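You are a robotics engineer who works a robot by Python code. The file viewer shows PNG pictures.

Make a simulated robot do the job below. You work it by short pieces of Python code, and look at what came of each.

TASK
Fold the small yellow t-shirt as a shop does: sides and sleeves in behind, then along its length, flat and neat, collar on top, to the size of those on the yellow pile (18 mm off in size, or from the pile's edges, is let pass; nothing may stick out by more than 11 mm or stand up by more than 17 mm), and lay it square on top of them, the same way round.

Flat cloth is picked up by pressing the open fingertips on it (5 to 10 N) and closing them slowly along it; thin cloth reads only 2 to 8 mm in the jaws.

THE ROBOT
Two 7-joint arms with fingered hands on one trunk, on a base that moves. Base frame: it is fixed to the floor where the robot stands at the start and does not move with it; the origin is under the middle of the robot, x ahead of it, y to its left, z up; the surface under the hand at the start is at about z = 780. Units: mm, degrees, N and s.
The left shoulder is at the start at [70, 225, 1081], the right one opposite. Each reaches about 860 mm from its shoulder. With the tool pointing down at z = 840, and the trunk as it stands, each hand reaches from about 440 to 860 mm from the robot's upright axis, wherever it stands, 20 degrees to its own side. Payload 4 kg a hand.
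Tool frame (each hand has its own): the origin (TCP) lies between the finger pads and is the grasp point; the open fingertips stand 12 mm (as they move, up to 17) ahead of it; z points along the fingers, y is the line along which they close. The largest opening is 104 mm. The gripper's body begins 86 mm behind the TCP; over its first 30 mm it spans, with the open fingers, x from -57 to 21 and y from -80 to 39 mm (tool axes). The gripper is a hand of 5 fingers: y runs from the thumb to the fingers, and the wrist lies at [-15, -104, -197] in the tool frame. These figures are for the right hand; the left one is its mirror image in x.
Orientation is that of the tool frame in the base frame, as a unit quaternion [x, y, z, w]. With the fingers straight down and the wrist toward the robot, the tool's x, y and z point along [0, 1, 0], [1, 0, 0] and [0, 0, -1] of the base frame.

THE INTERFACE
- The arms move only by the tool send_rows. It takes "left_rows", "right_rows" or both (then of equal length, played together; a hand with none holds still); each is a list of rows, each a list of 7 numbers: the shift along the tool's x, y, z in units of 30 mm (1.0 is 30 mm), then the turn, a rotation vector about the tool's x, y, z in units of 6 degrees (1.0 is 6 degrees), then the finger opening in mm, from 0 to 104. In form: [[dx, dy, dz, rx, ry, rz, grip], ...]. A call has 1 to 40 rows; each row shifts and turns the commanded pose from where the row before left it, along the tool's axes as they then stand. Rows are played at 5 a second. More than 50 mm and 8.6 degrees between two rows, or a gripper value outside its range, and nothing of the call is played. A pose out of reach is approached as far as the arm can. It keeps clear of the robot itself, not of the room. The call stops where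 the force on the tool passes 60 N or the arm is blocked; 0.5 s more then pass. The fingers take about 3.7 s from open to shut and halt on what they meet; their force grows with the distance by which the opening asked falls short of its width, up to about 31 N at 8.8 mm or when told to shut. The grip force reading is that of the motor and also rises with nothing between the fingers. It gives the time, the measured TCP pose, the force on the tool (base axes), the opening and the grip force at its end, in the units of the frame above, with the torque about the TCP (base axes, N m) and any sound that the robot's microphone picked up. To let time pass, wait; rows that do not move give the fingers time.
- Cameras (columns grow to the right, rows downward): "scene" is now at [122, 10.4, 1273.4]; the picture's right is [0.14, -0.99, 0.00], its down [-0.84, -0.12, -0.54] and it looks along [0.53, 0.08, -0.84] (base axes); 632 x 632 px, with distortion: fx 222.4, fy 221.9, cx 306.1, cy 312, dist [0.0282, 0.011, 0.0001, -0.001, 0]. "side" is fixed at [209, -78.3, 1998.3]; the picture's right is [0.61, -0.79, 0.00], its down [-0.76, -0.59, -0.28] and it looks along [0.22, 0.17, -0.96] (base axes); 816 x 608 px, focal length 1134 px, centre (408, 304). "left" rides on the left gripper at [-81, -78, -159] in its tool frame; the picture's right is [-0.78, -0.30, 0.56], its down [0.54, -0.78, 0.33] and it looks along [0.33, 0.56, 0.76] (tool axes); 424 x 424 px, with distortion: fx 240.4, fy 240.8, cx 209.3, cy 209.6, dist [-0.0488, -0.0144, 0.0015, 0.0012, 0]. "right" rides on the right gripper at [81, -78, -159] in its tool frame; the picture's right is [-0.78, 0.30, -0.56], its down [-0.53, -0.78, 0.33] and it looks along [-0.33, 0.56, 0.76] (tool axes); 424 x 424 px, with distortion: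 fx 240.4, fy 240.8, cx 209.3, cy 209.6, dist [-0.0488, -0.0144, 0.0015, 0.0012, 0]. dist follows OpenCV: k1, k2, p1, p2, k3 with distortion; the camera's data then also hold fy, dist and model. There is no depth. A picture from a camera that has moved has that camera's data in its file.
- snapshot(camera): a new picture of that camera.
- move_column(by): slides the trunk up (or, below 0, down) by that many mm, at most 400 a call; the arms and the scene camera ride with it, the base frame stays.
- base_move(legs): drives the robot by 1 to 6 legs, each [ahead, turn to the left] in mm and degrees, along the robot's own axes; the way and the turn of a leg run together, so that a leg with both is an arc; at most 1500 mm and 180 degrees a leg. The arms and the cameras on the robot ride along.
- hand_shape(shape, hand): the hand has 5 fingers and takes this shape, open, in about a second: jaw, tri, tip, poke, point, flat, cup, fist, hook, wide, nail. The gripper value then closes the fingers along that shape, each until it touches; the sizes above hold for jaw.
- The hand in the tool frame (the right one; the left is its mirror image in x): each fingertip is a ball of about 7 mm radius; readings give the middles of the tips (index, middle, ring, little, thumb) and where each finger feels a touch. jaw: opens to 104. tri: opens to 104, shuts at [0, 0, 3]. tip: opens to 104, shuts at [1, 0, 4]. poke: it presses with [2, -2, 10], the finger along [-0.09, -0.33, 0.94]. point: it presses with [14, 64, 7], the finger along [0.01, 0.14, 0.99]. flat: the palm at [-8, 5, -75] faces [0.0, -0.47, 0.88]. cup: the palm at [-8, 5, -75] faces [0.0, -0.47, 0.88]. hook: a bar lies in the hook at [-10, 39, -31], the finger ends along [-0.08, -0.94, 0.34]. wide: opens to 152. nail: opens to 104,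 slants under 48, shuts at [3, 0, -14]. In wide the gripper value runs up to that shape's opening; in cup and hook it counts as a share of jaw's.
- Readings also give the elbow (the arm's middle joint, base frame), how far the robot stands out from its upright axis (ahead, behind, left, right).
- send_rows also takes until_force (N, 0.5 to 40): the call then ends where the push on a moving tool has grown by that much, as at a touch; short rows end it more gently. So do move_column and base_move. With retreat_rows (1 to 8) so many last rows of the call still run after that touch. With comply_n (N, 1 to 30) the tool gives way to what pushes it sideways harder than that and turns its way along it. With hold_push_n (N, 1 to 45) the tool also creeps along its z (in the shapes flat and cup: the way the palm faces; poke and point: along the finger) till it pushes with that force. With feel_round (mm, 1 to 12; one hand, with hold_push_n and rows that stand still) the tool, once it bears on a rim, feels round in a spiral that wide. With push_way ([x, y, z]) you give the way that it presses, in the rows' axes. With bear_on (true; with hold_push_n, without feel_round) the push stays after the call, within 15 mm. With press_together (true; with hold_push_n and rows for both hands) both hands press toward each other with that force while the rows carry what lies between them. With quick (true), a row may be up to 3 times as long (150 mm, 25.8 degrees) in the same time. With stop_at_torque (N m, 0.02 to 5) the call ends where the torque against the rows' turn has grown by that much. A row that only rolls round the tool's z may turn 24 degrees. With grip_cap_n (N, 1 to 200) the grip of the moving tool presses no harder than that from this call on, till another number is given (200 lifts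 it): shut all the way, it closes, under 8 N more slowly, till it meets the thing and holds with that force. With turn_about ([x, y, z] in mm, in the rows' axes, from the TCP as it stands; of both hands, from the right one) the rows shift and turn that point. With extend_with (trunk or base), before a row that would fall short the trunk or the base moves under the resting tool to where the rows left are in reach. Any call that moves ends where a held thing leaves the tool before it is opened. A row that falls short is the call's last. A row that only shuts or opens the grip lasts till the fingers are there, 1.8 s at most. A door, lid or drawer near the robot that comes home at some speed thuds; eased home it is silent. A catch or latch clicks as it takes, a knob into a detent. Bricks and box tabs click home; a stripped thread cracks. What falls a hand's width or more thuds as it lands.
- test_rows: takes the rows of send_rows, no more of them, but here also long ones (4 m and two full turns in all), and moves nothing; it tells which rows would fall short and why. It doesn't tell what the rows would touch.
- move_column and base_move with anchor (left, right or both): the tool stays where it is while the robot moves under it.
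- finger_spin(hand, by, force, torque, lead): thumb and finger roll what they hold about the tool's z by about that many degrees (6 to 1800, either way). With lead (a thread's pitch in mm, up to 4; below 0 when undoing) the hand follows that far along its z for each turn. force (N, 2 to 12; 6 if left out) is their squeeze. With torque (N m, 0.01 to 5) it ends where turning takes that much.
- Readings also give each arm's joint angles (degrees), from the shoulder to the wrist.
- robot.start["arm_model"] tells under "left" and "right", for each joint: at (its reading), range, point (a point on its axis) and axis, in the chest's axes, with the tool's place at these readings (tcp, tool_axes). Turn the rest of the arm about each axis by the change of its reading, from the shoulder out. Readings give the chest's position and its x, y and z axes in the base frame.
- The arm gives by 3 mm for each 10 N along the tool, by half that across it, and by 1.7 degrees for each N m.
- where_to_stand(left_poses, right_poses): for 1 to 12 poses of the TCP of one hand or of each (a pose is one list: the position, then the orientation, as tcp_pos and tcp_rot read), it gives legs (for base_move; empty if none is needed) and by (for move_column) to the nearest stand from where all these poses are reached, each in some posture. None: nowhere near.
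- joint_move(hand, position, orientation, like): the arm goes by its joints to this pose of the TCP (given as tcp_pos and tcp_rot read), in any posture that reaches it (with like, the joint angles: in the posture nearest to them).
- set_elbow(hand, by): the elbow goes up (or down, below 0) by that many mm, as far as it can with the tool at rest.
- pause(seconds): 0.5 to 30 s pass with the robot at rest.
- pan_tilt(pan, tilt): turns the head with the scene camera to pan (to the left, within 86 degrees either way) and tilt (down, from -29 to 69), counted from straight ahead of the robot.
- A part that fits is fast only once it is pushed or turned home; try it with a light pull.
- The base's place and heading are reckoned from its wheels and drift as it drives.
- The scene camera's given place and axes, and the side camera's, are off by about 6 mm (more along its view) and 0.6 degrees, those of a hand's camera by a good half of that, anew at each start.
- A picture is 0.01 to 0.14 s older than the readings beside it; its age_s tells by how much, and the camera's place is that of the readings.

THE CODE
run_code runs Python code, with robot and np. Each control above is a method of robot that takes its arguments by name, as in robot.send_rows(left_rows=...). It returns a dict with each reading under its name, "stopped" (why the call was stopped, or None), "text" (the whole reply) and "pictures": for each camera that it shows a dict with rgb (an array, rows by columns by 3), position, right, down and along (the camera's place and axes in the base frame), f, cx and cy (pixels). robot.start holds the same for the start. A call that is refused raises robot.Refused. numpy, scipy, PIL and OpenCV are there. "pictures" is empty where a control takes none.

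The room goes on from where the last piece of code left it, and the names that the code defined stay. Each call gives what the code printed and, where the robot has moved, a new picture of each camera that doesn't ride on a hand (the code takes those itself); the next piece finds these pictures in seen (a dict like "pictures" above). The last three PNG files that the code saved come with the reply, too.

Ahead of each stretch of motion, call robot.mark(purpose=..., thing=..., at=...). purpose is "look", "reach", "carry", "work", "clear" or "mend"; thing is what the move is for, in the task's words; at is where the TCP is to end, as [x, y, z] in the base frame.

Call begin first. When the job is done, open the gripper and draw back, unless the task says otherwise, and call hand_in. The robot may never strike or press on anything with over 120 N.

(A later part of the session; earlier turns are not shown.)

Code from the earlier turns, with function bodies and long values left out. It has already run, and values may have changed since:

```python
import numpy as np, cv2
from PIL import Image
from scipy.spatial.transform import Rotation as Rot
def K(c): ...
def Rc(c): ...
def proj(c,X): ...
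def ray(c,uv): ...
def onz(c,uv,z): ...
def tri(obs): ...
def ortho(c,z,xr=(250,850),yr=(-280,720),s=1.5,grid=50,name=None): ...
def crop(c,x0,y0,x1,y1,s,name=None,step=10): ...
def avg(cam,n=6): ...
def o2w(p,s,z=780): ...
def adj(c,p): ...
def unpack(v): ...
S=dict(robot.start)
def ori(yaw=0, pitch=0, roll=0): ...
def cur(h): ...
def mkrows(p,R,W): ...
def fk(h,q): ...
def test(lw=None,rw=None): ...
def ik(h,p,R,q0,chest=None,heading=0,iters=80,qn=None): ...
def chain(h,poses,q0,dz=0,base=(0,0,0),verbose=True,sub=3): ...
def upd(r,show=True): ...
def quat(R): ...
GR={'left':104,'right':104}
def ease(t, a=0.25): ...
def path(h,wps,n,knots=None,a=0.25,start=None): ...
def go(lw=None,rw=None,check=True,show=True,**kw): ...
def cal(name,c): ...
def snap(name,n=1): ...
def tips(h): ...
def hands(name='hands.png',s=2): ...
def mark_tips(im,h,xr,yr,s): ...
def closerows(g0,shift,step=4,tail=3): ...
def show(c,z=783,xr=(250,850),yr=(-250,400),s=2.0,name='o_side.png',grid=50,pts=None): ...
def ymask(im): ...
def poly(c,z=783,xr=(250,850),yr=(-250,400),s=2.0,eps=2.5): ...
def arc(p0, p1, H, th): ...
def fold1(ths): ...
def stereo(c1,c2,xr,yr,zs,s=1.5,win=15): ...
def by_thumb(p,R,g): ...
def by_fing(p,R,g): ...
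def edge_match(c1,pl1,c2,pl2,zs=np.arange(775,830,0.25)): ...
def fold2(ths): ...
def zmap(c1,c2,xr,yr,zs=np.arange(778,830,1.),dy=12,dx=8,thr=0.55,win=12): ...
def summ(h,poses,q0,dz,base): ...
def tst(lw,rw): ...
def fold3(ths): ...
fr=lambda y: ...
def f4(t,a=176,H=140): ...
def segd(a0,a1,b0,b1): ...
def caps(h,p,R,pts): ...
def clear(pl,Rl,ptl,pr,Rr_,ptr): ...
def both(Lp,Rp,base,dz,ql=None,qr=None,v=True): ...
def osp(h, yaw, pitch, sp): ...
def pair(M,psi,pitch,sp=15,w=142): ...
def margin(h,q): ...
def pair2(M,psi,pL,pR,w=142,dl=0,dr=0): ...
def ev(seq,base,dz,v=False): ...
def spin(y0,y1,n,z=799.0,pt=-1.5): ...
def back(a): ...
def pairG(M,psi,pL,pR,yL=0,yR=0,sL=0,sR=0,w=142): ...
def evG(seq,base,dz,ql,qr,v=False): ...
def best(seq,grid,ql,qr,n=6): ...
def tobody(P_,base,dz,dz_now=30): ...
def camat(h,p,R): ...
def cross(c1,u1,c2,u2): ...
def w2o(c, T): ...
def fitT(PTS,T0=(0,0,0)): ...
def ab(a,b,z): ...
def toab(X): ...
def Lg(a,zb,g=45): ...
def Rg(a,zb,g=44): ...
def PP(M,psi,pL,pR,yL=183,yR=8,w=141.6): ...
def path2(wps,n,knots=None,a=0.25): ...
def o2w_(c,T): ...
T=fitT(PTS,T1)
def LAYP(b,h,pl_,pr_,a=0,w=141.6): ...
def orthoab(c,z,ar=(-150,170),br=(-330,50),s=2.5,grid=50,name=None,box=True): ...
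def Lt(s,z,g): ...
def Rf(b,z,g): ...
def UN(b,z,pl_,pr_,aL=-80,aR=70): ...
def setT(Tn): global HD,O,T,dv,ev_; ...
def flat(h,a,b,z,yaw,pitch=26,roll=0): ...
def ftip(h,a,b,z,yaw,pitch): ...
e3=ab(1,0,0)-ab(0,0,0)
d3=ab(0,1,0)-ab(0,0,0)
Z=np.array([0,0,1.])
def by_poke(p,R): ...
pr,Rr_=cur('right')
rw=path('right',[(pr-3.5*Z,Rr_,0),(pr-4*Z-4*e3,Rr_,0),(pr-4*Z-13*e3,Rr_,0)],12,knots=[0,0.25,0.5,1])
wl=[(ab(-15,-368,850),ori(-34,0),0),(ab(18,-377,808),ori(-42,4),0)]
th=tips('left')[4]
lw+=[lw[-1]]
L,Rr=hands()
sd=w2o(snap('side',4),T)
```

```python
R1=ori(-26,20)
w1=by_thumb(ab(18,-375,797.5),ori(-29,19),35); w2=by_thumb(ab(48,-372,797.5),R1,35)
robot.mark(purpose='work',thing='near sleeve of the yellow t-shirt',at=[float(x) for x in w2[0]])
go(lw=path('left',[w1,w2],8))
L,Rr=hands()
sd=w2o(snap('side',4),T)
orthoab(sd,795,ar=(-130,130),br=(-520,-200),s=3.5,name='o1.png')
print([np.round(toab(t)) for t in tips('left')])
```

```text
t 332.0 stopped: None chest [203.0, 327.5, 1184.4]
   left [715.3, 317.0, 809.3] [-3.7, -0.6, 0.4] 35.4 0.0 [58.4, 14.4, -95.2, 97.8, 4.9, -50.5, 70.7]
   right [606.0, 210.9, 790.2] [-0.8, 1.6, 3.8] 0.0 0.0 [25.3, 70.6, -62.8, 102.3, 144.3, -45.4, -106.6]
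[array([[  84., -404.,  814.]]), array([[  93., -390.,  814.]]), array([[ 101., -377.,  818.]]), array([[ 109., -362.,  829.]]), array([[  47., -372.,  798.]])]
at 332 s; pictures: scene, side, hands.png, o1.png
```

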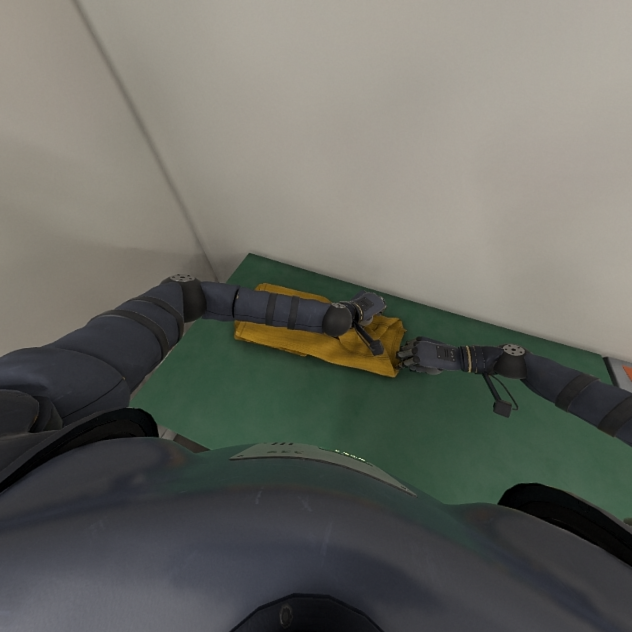

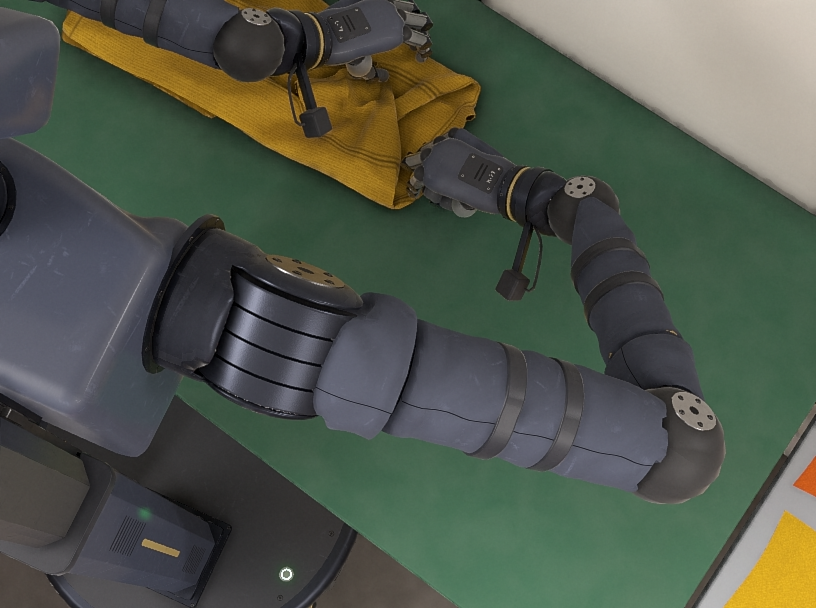

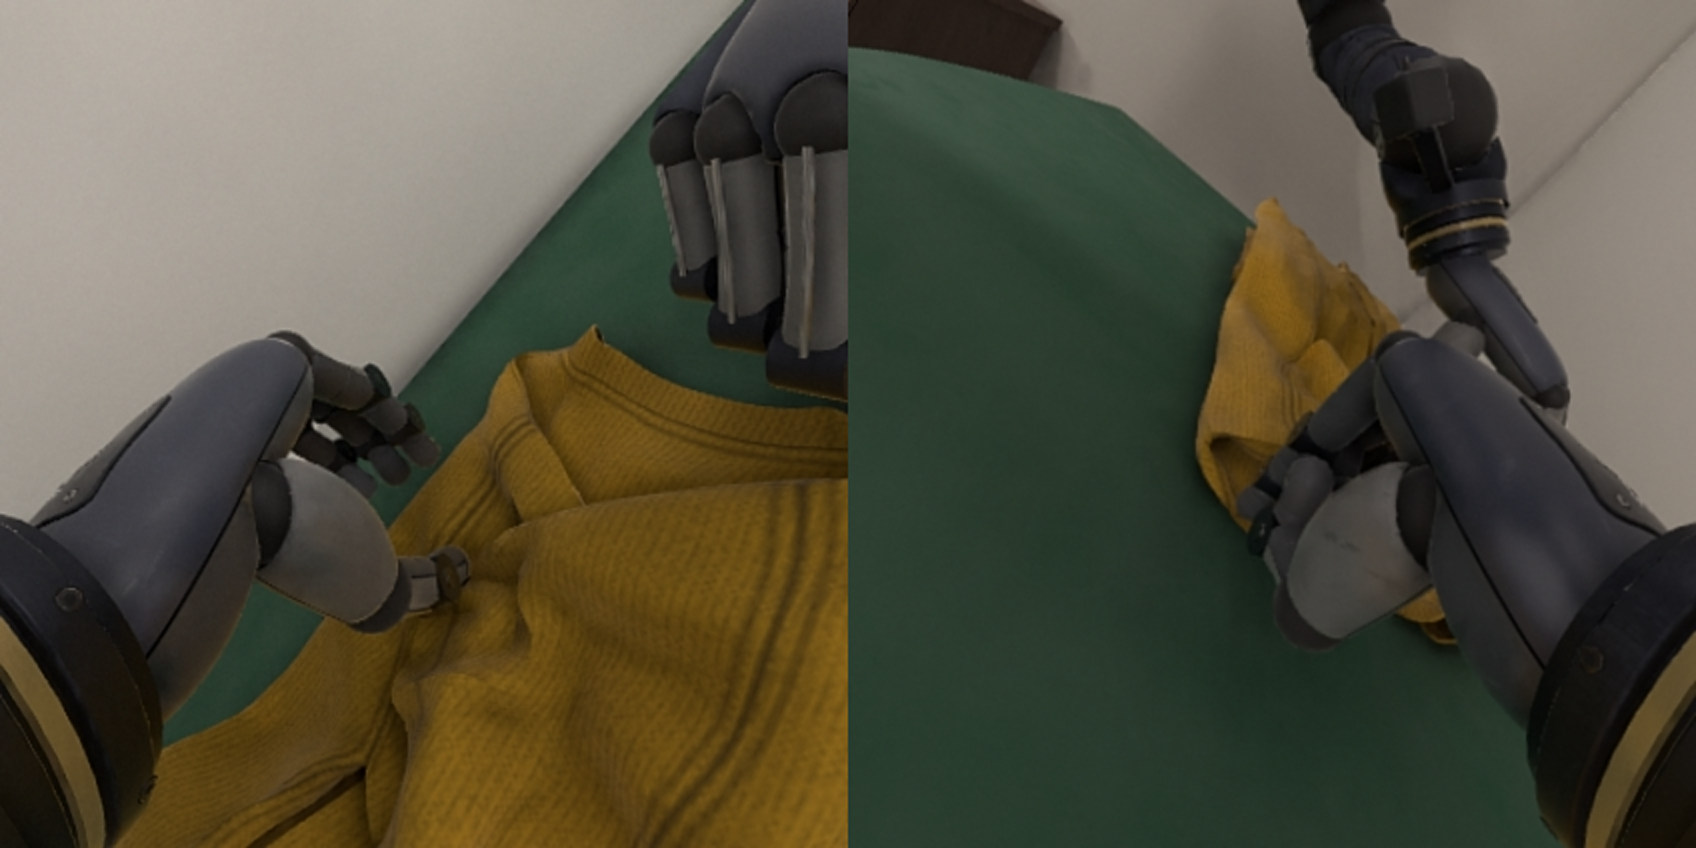

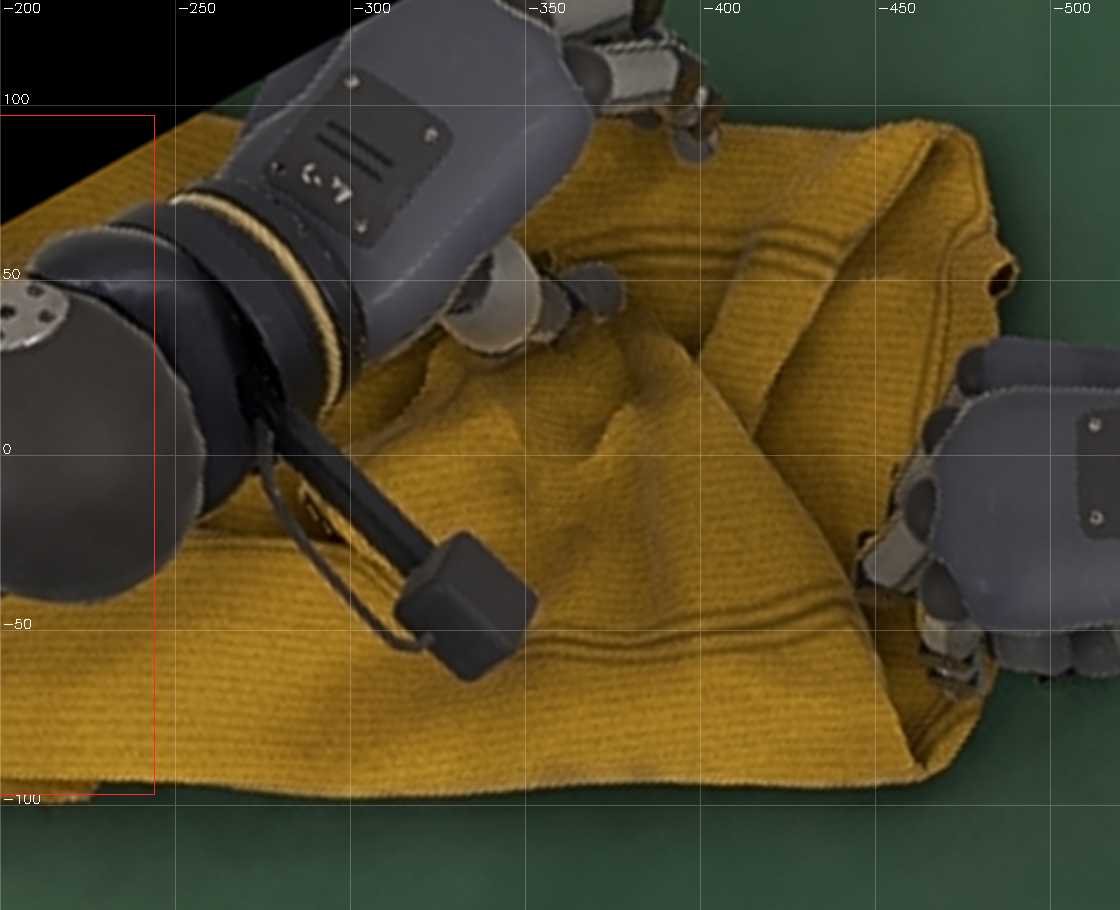

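```python
def SH(b,z,pL,pR,aL=-75,aR=75,yL=281,yR=101): return (ab(aL,b,z),ori(yL,pL)),(ab(aR,b,z),ori(yR,pR))
seqP=[SH(-456,795,0,0),SH(-420,860,0,0),SH(-350,960,0,0),SH(-260,1015,0,0),SH(-172,976,15,-15),SH(-125,931,28,-28),SH(-84,884,38,-38),SH(-50,845,42,-42),SH(-20,845,42,-42)]
qL=np.array(S['left_joint angles']);qR=np.array(S['right_joint angles'])
for hd in(14,22,30,38):
  for dz in(103,160):
    print(evG(seqP,(199.7,325.6,hd),dz,qL,qR)[0])
```

```text
(90.9, 0, (199.7, 325.6, 14), 103, 874, 62)
(98.8, 0, (199.7, 325.6, 14), 160, 867, 62)
(50.7, 0, (199.7, 325.6, 22), 103, 848, 62)
(59.8, 0, (199.7, 325.6, 22), 160, 844, 62)
(14.9, 0, (199.7, 325.6, 30), 103, 825, 62)
(25.5, 0, (199.7, 325.6, 30), 160, 817, 62)
(0.1, -1, (199.7, 325.6, 38), 103, 804, 62)
(0.5, 0, (199.7, 325.6, 38), 160, 793, 62)
at 332 s; pictures: none, as the robot has not moved
```

```python
def bodyclr(h,pts,base,dz):
    # distance of forearm/wrist points from the trunk axis, in chest axes
    Rh=Rot.from_euler('z',base[2],degrees=True).as_matrix()
    q=(pts-np.array([base[0],base[1],1081+dz]))@Rh
    return np.round(q[3]).astype(int),np.round(q[5]).astype(int)
for base,dz in[((199.7,325.6,40),103),((199.7,325.6,44),103)]:
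    ql,qr=qL,qR
    for P_ in seqP:
        a,b,c=both(*P_,base,dz,ql,qr,v=True); ql,qr=a[0],b[0]
        print('      L el/wr',*bodyclr('left',a[3],base,dz),' R',*bodyclr('right',b[3],base,dz))
print(robot.start['arm_model']['right']['range'])
```

```text
(199.7, 325.6, 40) 103 L [ 49 -23 -90  70  67 -58 -31] 6.9 el [375 574 991] R [ 25  92 -63 105 128 -34 -80] 0.0 el [ 619  -48 1181] (65, 'hand', 'cam')
      L el/wr [ 294   78 -193] [ 295 -233 -193]  R [  81 -555   -3] [ 322 -502 -192]
(199.7, 325.6, 40) 103 L [ 59 -19 -87  80  74 -63 -25] 0.0 el [ 391  615 1028] R [ 30  94 -56 113 119 -40 -63] 0.0 el [ 615  -51 1195] (65, 'hand', 'cam')
      L el/wr [ 332   99 -156] [ 314 -210 -127]  R [  76 -555   11] [ 341 -471 -127]
(199.7, 325.6, 40) 103 L [ 72  -9 -80  93  86 -69 -21] 0.0 el [ 392  685 1089] R [ 43  87 -46 119 107 -57 -37] 0.0 el [ 634  -33 1170] (65, 'hand', 'cam')
      L el/wr [378 152 -95] [ 351 -150  -27]  R [ 102 -554  -14] [ 378 -411  -27]
(199.7, 325.6, 40) 103 L [ 78   3 -73  99  96 -74 -26] 0.0 el [ 358  750 1121] R [ 60  68 -49 116  97 -71 -18] 0.0 el [ 687   49 1126] (65, 'hand', 'cam')
      L el/wr [394 223 -63] [398 -73  28]  R [ 195 -525  -58] [ 425 -334   28]
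(199.7, 325.6, 40) 103 L [ 64  20 -65 101 105 -71 -47] 0.0 el [ 268  800 1051] R [ 72  45 -65 104  83 -83  -6] 0.0 el [ 721  182 1117] (64, 'hand', 'cam')
      L el/wr [ 357  320 -133] [467  43 -44]  R [ 307 -445  -67] [ 497 -211   10]
(199.7, 325.6, 40) 103 L [ 51  25 -58  93 114 -74 -67] 0.0 el [ 216  795 1000] R [ 78  30 -78  88  80 -87  -4] 0.0 el [ 716  270 1127] (63, 'hand', 'cam')
      L el/wr [ 315  349 -184] [ 507  112 -128]  R [ 359 -374  -57] [ 546 -127  -30]
(199.7, 325.6, 40) 103 L [ 43  25 -52  80 121 -81 -84] 0.0 el [196 778 969] R [ 80  16 -87  70  81 -87  -7] 0.0 el [ 687  348 1127] (62, 'hand', 'cam')
      L el/wr [ 289  349 -215] [ 538  164 -209]  R [ 388 -296  -57] [586 -59 -80]
(199.7, 325.6, 40) 103 L [ 42  23 -50  67 124 -88 -94] 0.0 el [199 770 961] R [ 78   5 -92  52  81 -85 -13] 0.0 el [ 649  401 1115] (62, 'hand', 'cam')
      L el/wr [ 285  340 -223] [ 558  198 -262]  R [ 393 -231  -69] [ 611  -16 -123]
(199.7, 325.6, 40) 103 L [ 44  24 -50  62 125 -92 -97] 0.0 el [202 777 970] R [ 78  -3 -92  39  82 -85 -17] 0.0 el [ 619  435 1117] (62, 'hand', 'cam')
      L el/wr [ 292  344 -214] [ 574  223 -262]  R [ 391 -185  -67] [ 627    9 -123]
(199.7, 325.6, 44) 103 L [ 46 -23 -90  72  65 -57 -33] 25.2 el [349 578 979] R [ 27  97 -71 106 139 -30 -90] 0.0 el [ 632  -28 1208] (65, 'hand', 'cam')
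      L el/wr [ 283   78 -205] [ 276 -233 -199]  R [  65 -555   24] [ 287 -523 -192]
(199.7, 325.6, 44) 103 L [ 60 -23 -89  77  77 -62 -28] 0.2 el [ 380  608 1036] R [ 31 101 -63 114 128 -34 -71] 0.0 el [ 623  -34 1228] (65, 'hand', 'cam')
      L el/wr [ 326   78 -148] [ 299 -231 -127]  R [  55 -552   44] [ 307 -494 -127]
(199.7, 325.6, 44) 103 L [ 74 -13 -82  90  89 -67 -24] 0.0 el [ 380  679 1101] R [ 38  97 -47 121 114 -50 -41] 0.0 el [ 632  -28 1211] (65, 'hand', 'cam')
      L el/wr [375 129 -83] [ 340 -174  -27]  R [  66 -555   27] [ 348 -436  -27]
(199.7, 325.6, 44) 103 L [ 80  -1 -75  96  99 -73 -29] 0.0 el [ 346  744 1133] R [ 56  76 -46 119  99 -68 -18] 0.0 el [ 688   44 1143] (65, 'hand', 'cam')
      L el/wr [395 199 -51] [ 392 -101   28]  R [ 156 -542  -41] [ 400 -363   28]
(199.7, 325.6, 44) 103 L [ 66  15 -68  97 107 -71 -50] 0.0 el [ 261  792 1059] R [ 70  51 -62 107  83 -83  -5] 0.0 el [ 729  182 1117] (64, 'hand', 'cam')
      L el/wr [ 368  293 -125] [469  11 -44]  R [ 281 -471  -67] [ 481 -246   10]
(199.7, 325.6, 44) 103 L [ 54  20 -61  89 115 -74 -69] 0.0 el [ 214  787 1006] R [ 76  36 -76  93  80 -87  -2] 0.0 el [ 726  271 1124] (63, 'hand', 'cam')
      L el/wr [ 331  322 -178] [ 514   76 -128]  R [ 341 -405  -60] [ 536 -165  -30]
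(199.7, 325.6, 44) 103 L [ 46  20 -56  75 122 -82 -85] 0.0 el [197 770 975] R [ 79  22 -86  75  80 -88  -4] 0.0 el [ 702  348 1124] (62, 'hand', 'cam')
      L el/wr [ 307  322 -209] [ 548  126 -209]  R [ 377 -333  -60] [580 -99 -80]
(199.7, 325.6, 44) 103 L [ 45  18 -54  62 124 -89 -96] 0.0 el [202 761 968] R [ 78  12 -91  59  81 -86  -9] 0.0 el [ 669  400 1114] (62, 'hand', 'cam')
      L el/wr [ 304  311 -216] [ 571  158 -262]  R [ 389 -273  -70] [ 608  -59 -123]
(199.7, 325.6, 44) 103 L [ 47  18 -54  57 125 -93 -99] 0.0 el [206 768 978] R [ 79   5 -92  48  83 -85 -13] 0.0 el [ 645  432 1118] (62, 'hand', 'cam')
      L el/wr [ 312  314 -206] [ 588  183 -262]  R [ 394 -233  -66] [ 626  -34 -123]
[[-66.0, 170.0], [-23.0, 147.0], [-147.0, 147.0], [2.0, 144.0], [-164.0, 164.0], [-115.0, 115.0], [-172.0, 172.0]]
at 332 s; pictures: none, as the robot has not moved
```

```python
seqP=[SH(-456,793,0,0,-78,78),SH(-420,860,0,0,-78,78),SH(-350,960,0,0,-78,78),SH(-260,1015,0,0,-78,78),SH(-172,976,5,-5,-78,78),SH(-125,931,8,-8,-78,78),SH(-84,884,10,-10,-78,78),SH(-50,845,10,-10,-78,78),SH(-20,850,-15,15,-78,78),SH(45,850,-20,20,-78,78)]
for hd in(14,20,24,28,32):
  for dz in(60,103):
    print(evG(seqP,(199.7,325.6,hd),dz,qL,qR)[0])
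base=(199.7,325.6,28);ql,qr=qL,qR
for P_ in seqP:
    a,b,c=both(*P_,base,103,ql,qr,v=True); ql,qr=a[0],b[0]
```

```text
(0.1, -6, (199.7, 325.6, 14), 60, 887, 67)
(0.1, -3, (199.7, 325.6, 14), 103, 885, 67)
(0.0, -17, (199.7, 325.6, 20), 60, 881, 67)
(0.0, -15, (199.7, 325.6, 20), 103, 877, 67)
(0.0, -15, (199.7, 325.6, 24), 60, 876, 67)
(0.1, -15, (199.7, 325.6, 24), 103, 871, 67)
(0.1, -11, (199.7, 325.6, 28), 60, 870, 67)
(0.1, -11, (199.7, 325.6, 28), 103, 864, 67)
(0.1, -7, (199.7, 325.6, 32), 60, 863, 67)
(0.1, -7, (199.7, 325.6, 32), 103, 857, 67)
(199.7, 325.6, 28) 103 L [ 55 -12 -91  80  66 -55 -19] 0.1 el [ 427  602 1000] R [ 41  72 -65  98 108 -49 -66] 0.0 el [ 586  -74 1101] (68, 'hand', 'cam')
(199.7, 325.6, 28) 103 L [ 62  -6 -86  91  70 -61 -14] 0.0 el [ 435  644 1030] R [ 48  72 -63 105 104 -55 -53] 0.0 el [ 595  -69 1112] (68, 'hand', 'cam')
(199.7, 325.6, 28) 103 L [ 71   4 -77 104  81 -68 -11] 0.0 el [ 432  708 1083] R [ 62  64 -61 110 100 -66 -34] 0.0 el [ 631  -28 1119] (68, 'hand', 'cam')
(199.7, 325.6, 28) 103 L [ 76  17 -70 111  93 -74 -17] 0.0 el [ 394  775 1113] R [ 73  50 -63 106  96 -72 -21] 0.0 el [ 674   52 1127] (68, 'hand', 'cam')
(199.7, 325.6, 28) 103 L [ 67  34 -67 114  99 -71 -34] 0.0 el [ 311  830 1080] R [ 76  33 -71  96  87 -71 -14] 0.0 el [ 691  145 1120] (68, 'hand', 'cam')
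(199.7, 325.6, 28) 103 L [ 60  41 -65 111 102 -69 -47] 0.0 el [ 262  844 1060] R [ 75  24 -75  87  82 -69 -14] 0.0 el [ 686  197 1107] (68, 'hand', 'cam')
(199.7, 325.6, 28) 103 L [ 53  45 -64 106 105 -68 -60] 0.0 el [ 229  848 1045] R [ 73  16 -79  76  79 -66 -16] 0.0 el [ 673  244 1091] (67, 'hand', 'cam')
(199.7, 325.6, 28) 103 L [ 49  47 -64 100 106 -68 -69] 0.0 el [ 212  847 1036] R [ 70   9 -80  66  78 -62 -19] 0.0 el [ 655  280 1075] (67, 'hand', 'cam')
(199.7, 325.6, 28) 103 L [ 60  44 -73 107  85 -77 -50] 0.0 el [ 248  852 1065] R [ 59  15 -71  73  83 -43 -31] 0.0 el [ 647  231 1023] (69, 'hand', 'cam')
(199.7, 325.6, 28) 103 L [ 63  49 -75 104  86 -79 -56] 0.0 el [ 227  864 1085] R [ 59   5 -68  60  87 -39 -40] 0.0 el [ 624  286 1019] (69, 'hand', 'cam')
at 332 s; pictures: none, as the robot has not moved
```

```python
pl,Rl=cur('left'); pr,Rr_=cur('right')
lw=path('left',[(pl+14*Z,Rl,35),(ab(20,-372,868),ori(-48,8),35)],8)
rw=path('right',[(pr+12*Z-4*d3,Rr_,0),(ab(10,-500,850),ori(100,18),0)],8)
robot.mark(purpose='clear',thing='near sleeve of the yellow t-shirt',at=[float(x) for x in lw[-1][0]])
go(lw=lw,rw=rw)
upd(robot.hand_shape(shape='jaw',hand='right')); GR['right']=float(min(104,S['right_opening']))
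L,Rr=hands()
sd=w2o(snap('side',4),T)
orthoab(sd,792,ar=(-130,130),br=(-520,-200),s=3.5,name='o1.png')
```

```text
t 334.2 stopped: None chest [203.6, 327.1, 1183.5]
   left [667.8, 322.9, 867.7] [0.7, -0.4, 0.0] 35.4 0.1 [79.9, 17.9, -103.5, 105.8, 43.6, -40.2, 46.7]
   right [677.7, 194.3, 847.8] [0.0, 0.2, -1.0] 0.0 0.1 [40.8, 70.1, -61.6, 100.2, 128.6, -54.6, -84.1]
t 335.1 stopped: None chest [203.5, 327.2, 1183.5]
   left [668.0, 322.8, 867.8] [0.7, -0.4, 0.1] 35.4 0.0 [79.8, 17.9, -103.4, 105.8, 43.6, -40.2, 46.7]
   right [677.2, 194.2, 847.2] [0.1, 0.1, -0.8] 94.8 0.1 [40.7, 70.1, -61.7, 100.3, 128.6, -54.5, -84.2]
at 335 s; pictures: scene, side, hands.png, o1.png
```

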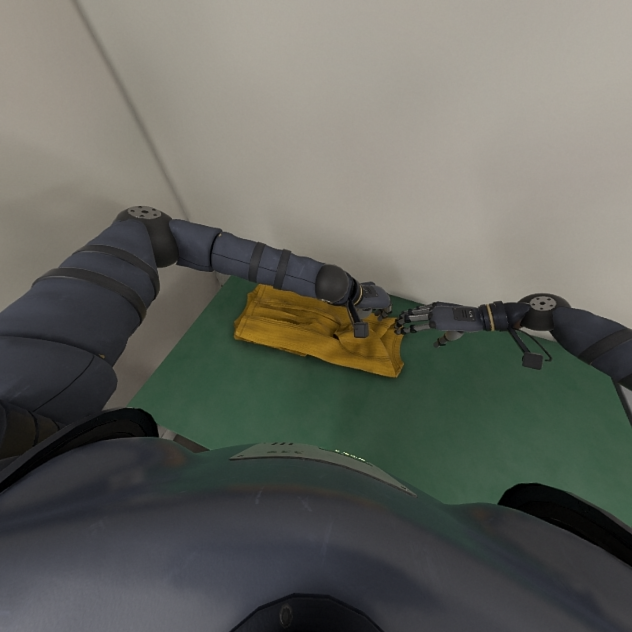

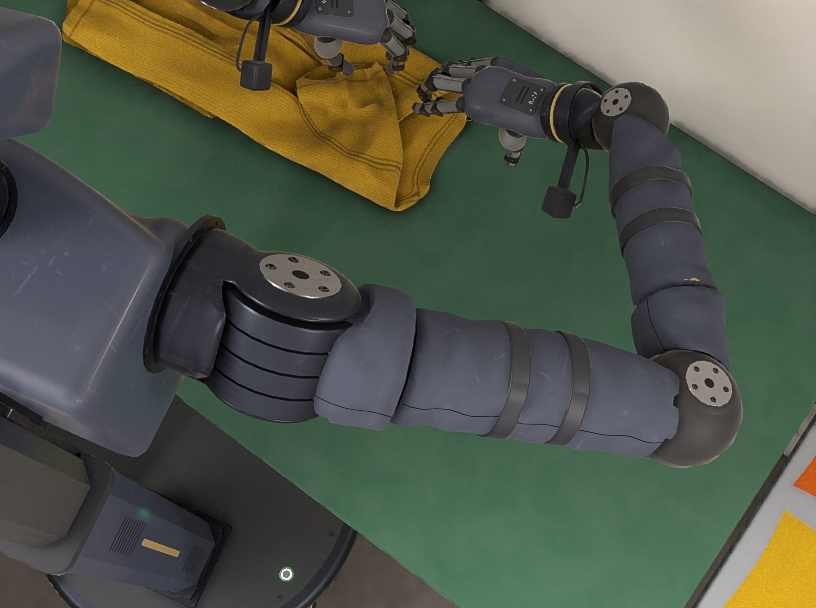

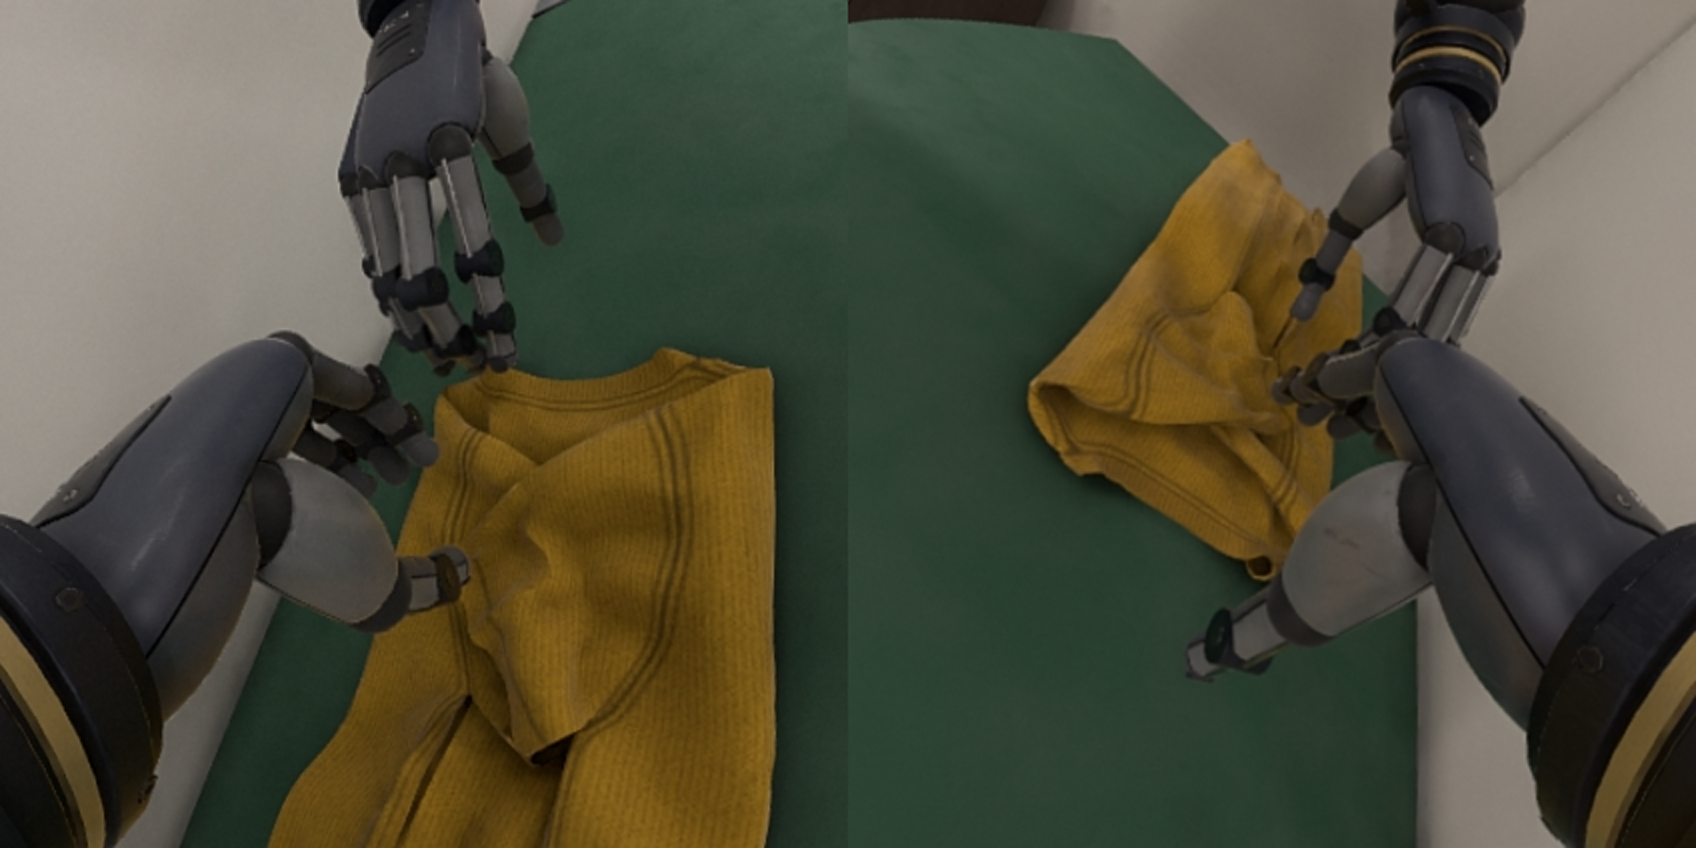

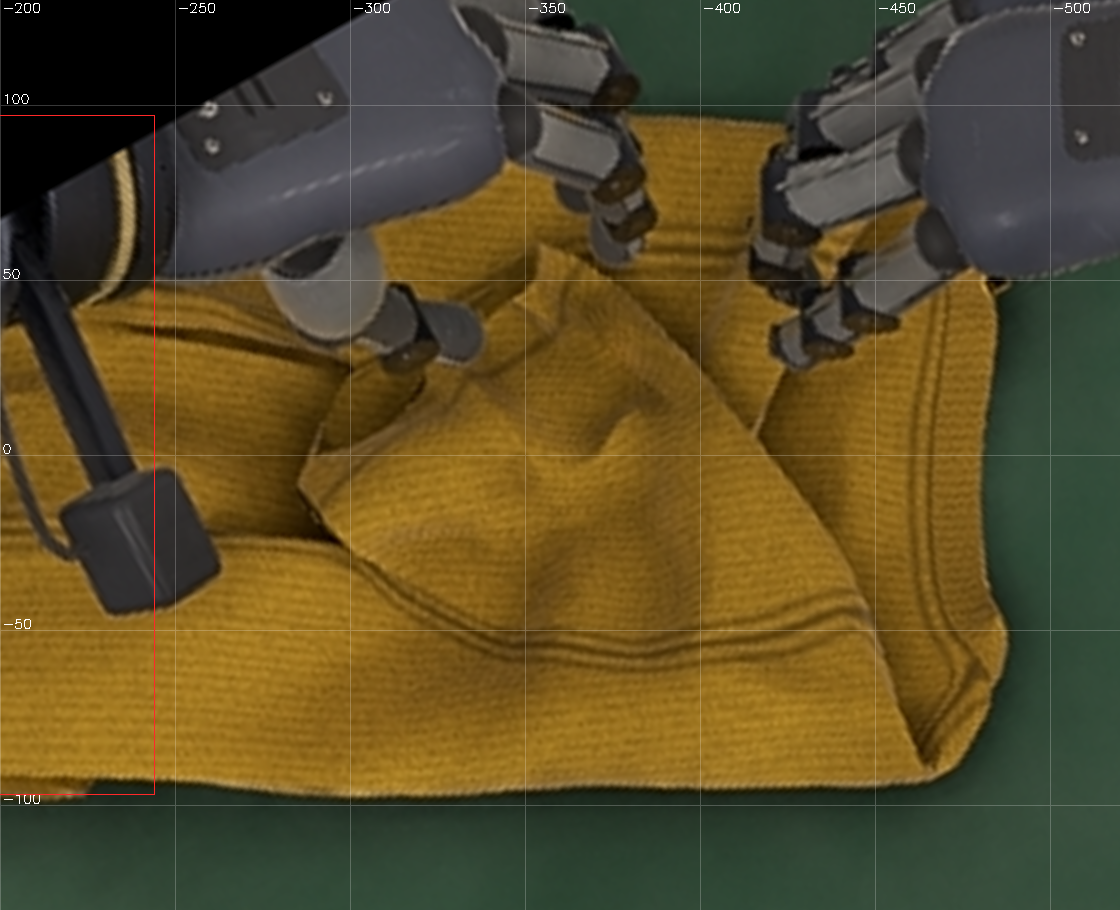

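```python
crop(L,200,160,400,400,4.5,'l.png',10)
crop(Rr,80,100,260,300,5.5,'r.png',10)
crop(sd,280,40,480,220,5.5,'s.png',10)
```

```text
at 335 s; pictures: l.png, r.png, s.png
```

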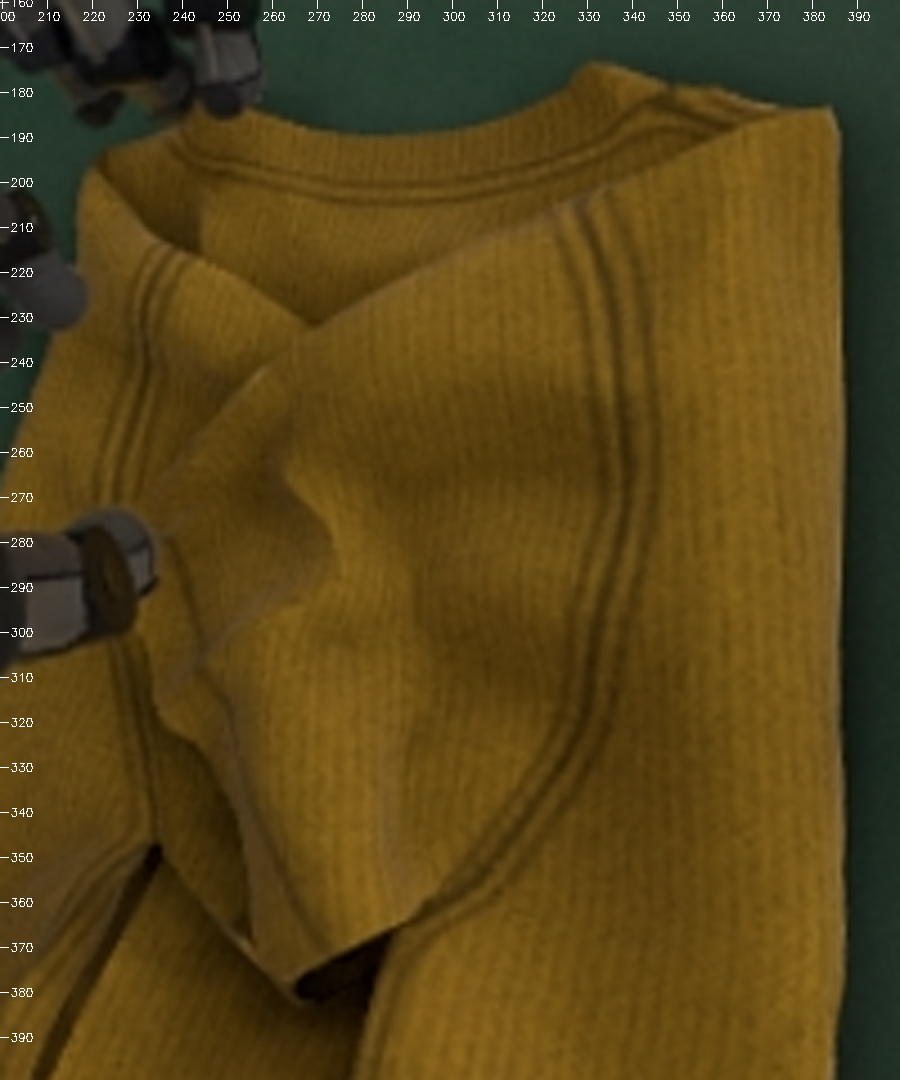

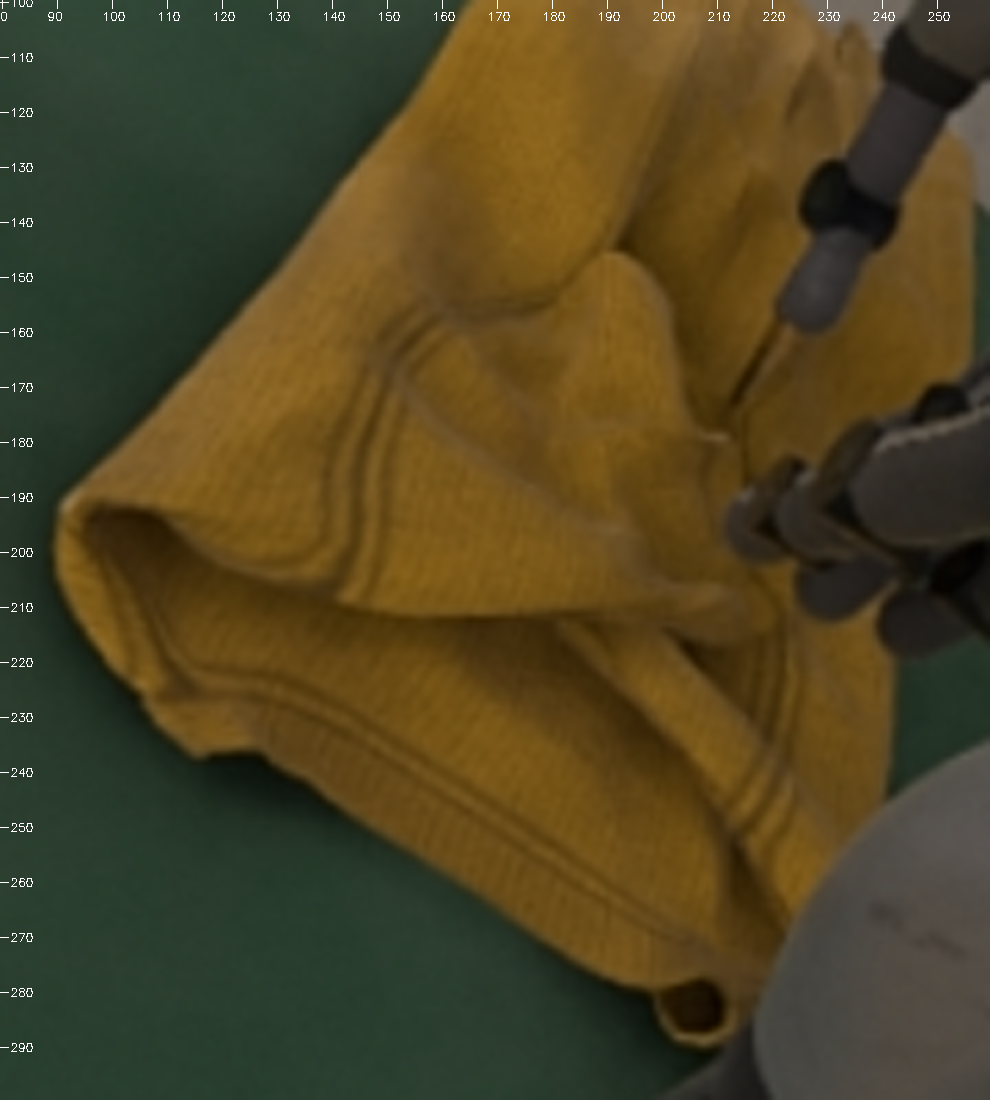

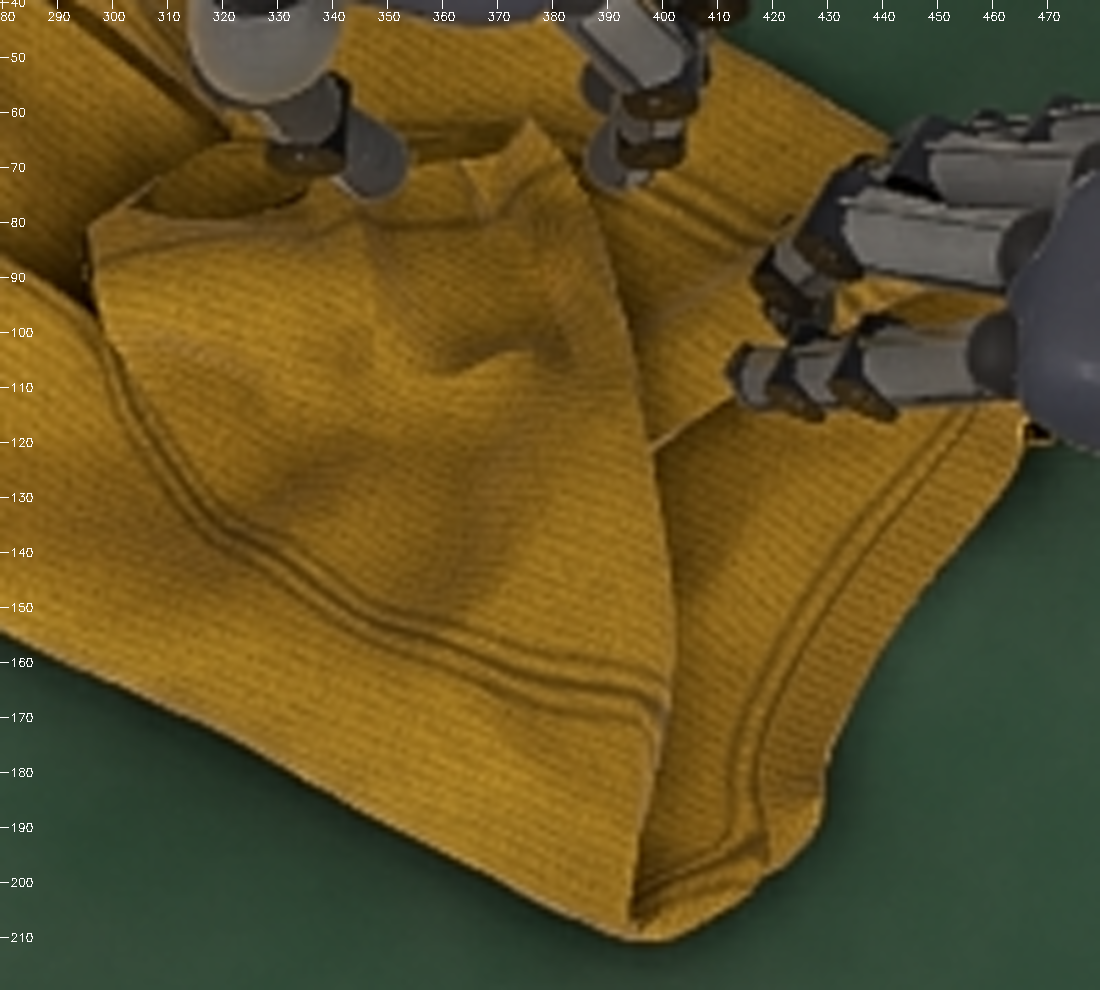

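```python
YL=ori(-81,0); YR=ori(99,0)
hL=(ab(-77,-451,828),YL,32); hR=(ab(75,-450,828),YR,32)
GR['right']=94
lw,rw=path2([((ab(-50,-388,862),ori(-66,4),33),(ab(66,-496,848),ori(99,10),55)),(hL,hR)],14)
base=(199.7,325.6,13.9); ql=np.array(S['left_joint angles']);qr=np.array(S['right_joint angles'])
for a_,b_ in zip(lw,rw):
    a,b,c=both(a_,b_,base,103,ql,qr,v=False); ql,qr=a[0],b[0]; print(c,end=' ')
print(); tst(lw,rw)
# whole-fold reach test from here
def SG(b,z,pL,pR,g=0): return (ab(-77,b,z),ori(-81,pL),g),(ab(75,b,z),ori(99,pR),g)
full=[(hL,hR),SG(-436,793,0,0),SG(-410,870,0,0),SG(-350,960,0,0),SG(-260,1015,0,0),SG(-172,976,5,-5),SG(-125,931,8,-8),SG(-84,884,10,-10),SG(-50,845,10,-10),SG(-20,850,-15,15),SG(45,850,-20,20)]
l2,r2=path2(full,38,a=0); tst(l2,r2)
```

```text
(50, 'hand', 'hand') (49, 'hand', 'hand') (50, 'hand', 'hand') (55, 'hand', 'hand') (60, 'hand', 'hand') (64, 'hand', 'hand') (65, 'hand', 'hand') (62, 'hand', 'hand') (59, 'hand', 'hand') (58, 'hand', 'hand') (61, 'hand', 'hand') (65, 'hand', 'hand') (65, 'hand', 'cam') (62, 'hand', 'cam') 
every row is in reach
every row is in reach
at 335 s; pictures: scene, side
```

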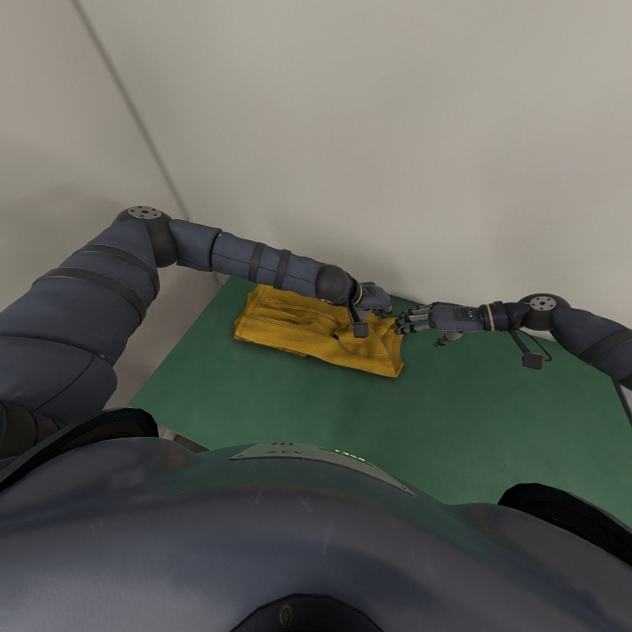

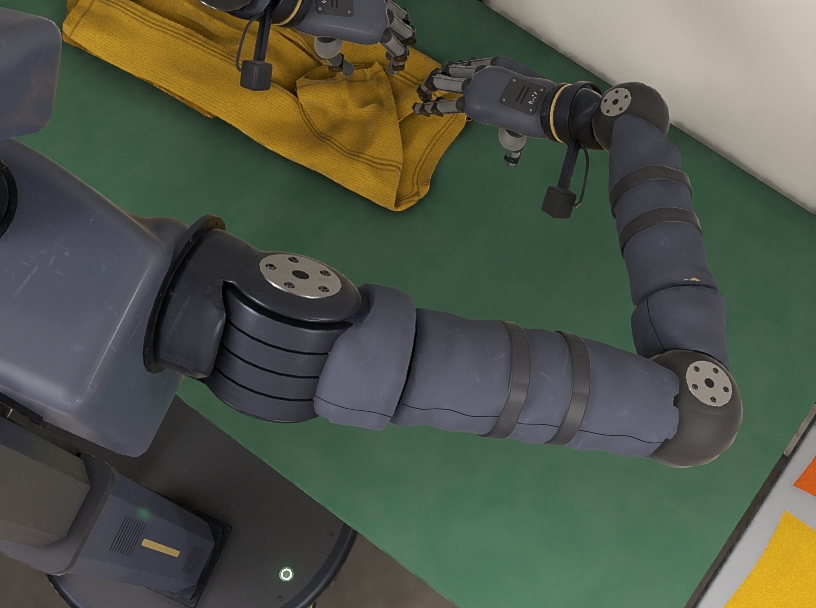

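```python
robot.mark(purpose='reach',thing='shoulders of the yellow t-shirt',at=[float(x) for x in ab(-77,-451,795)])
go(lw=lw,rw=rw)
L,Rr=hands()
sd=w2o(snap('side',4),T)
def mark_pts(im,pts,ar,br,s):
    for p in pts:
        cv2.circle(im,(int((br[1]-p[1])*s),int((ar[1]-p[0])*s)),int(7*s),(0,255,255),1)
    return im
tp=[toab(t).ravel() for t in list(tips('left'))+list(tips('right'))]
ar=(-130,130);br=(-520,-360)
ims=[mark_pts(orthoab(c,790,ar=ar,br=br,s=3.2),tp,ar,br,3.2) for c in(L,sd,Rr)]
Image.fromarray(np.hstack(ims)).save('o1.png'); print(np.round(tp))
```

```text
t 338.7 stopped: None chest [203.5, 327.5, 1184.1]
   left [583.1, 231.2, 827.7] [-0.1, 1.4, 1.6] 32.9 0.0 [86.0, -1.4, -114.6, 96.0, 77.8, -29.4, 8.4]
   right [733.1, 254.9, 827.7] [0.1, -0.6, -1.3] 31.3 0.0 [56.7, 53.4, -71.6, 93.5, 101.1, -59.0, -57.5]
[[ -83. -474.  824.]
 [ -66. -474.  824.]
 [ -51. -474.  828.]
 [ -34. -476.  839.]
 [ -78. -426.  824.]
 [  68. -426.  824.]
 [  87. -426.  824.]
 [ 102. -426.  828.]
 [ 118. -423.  840.]
 [  75. -472.  825.]]
at 339 s; pictures: scene, side, hands.png, o1.png
```

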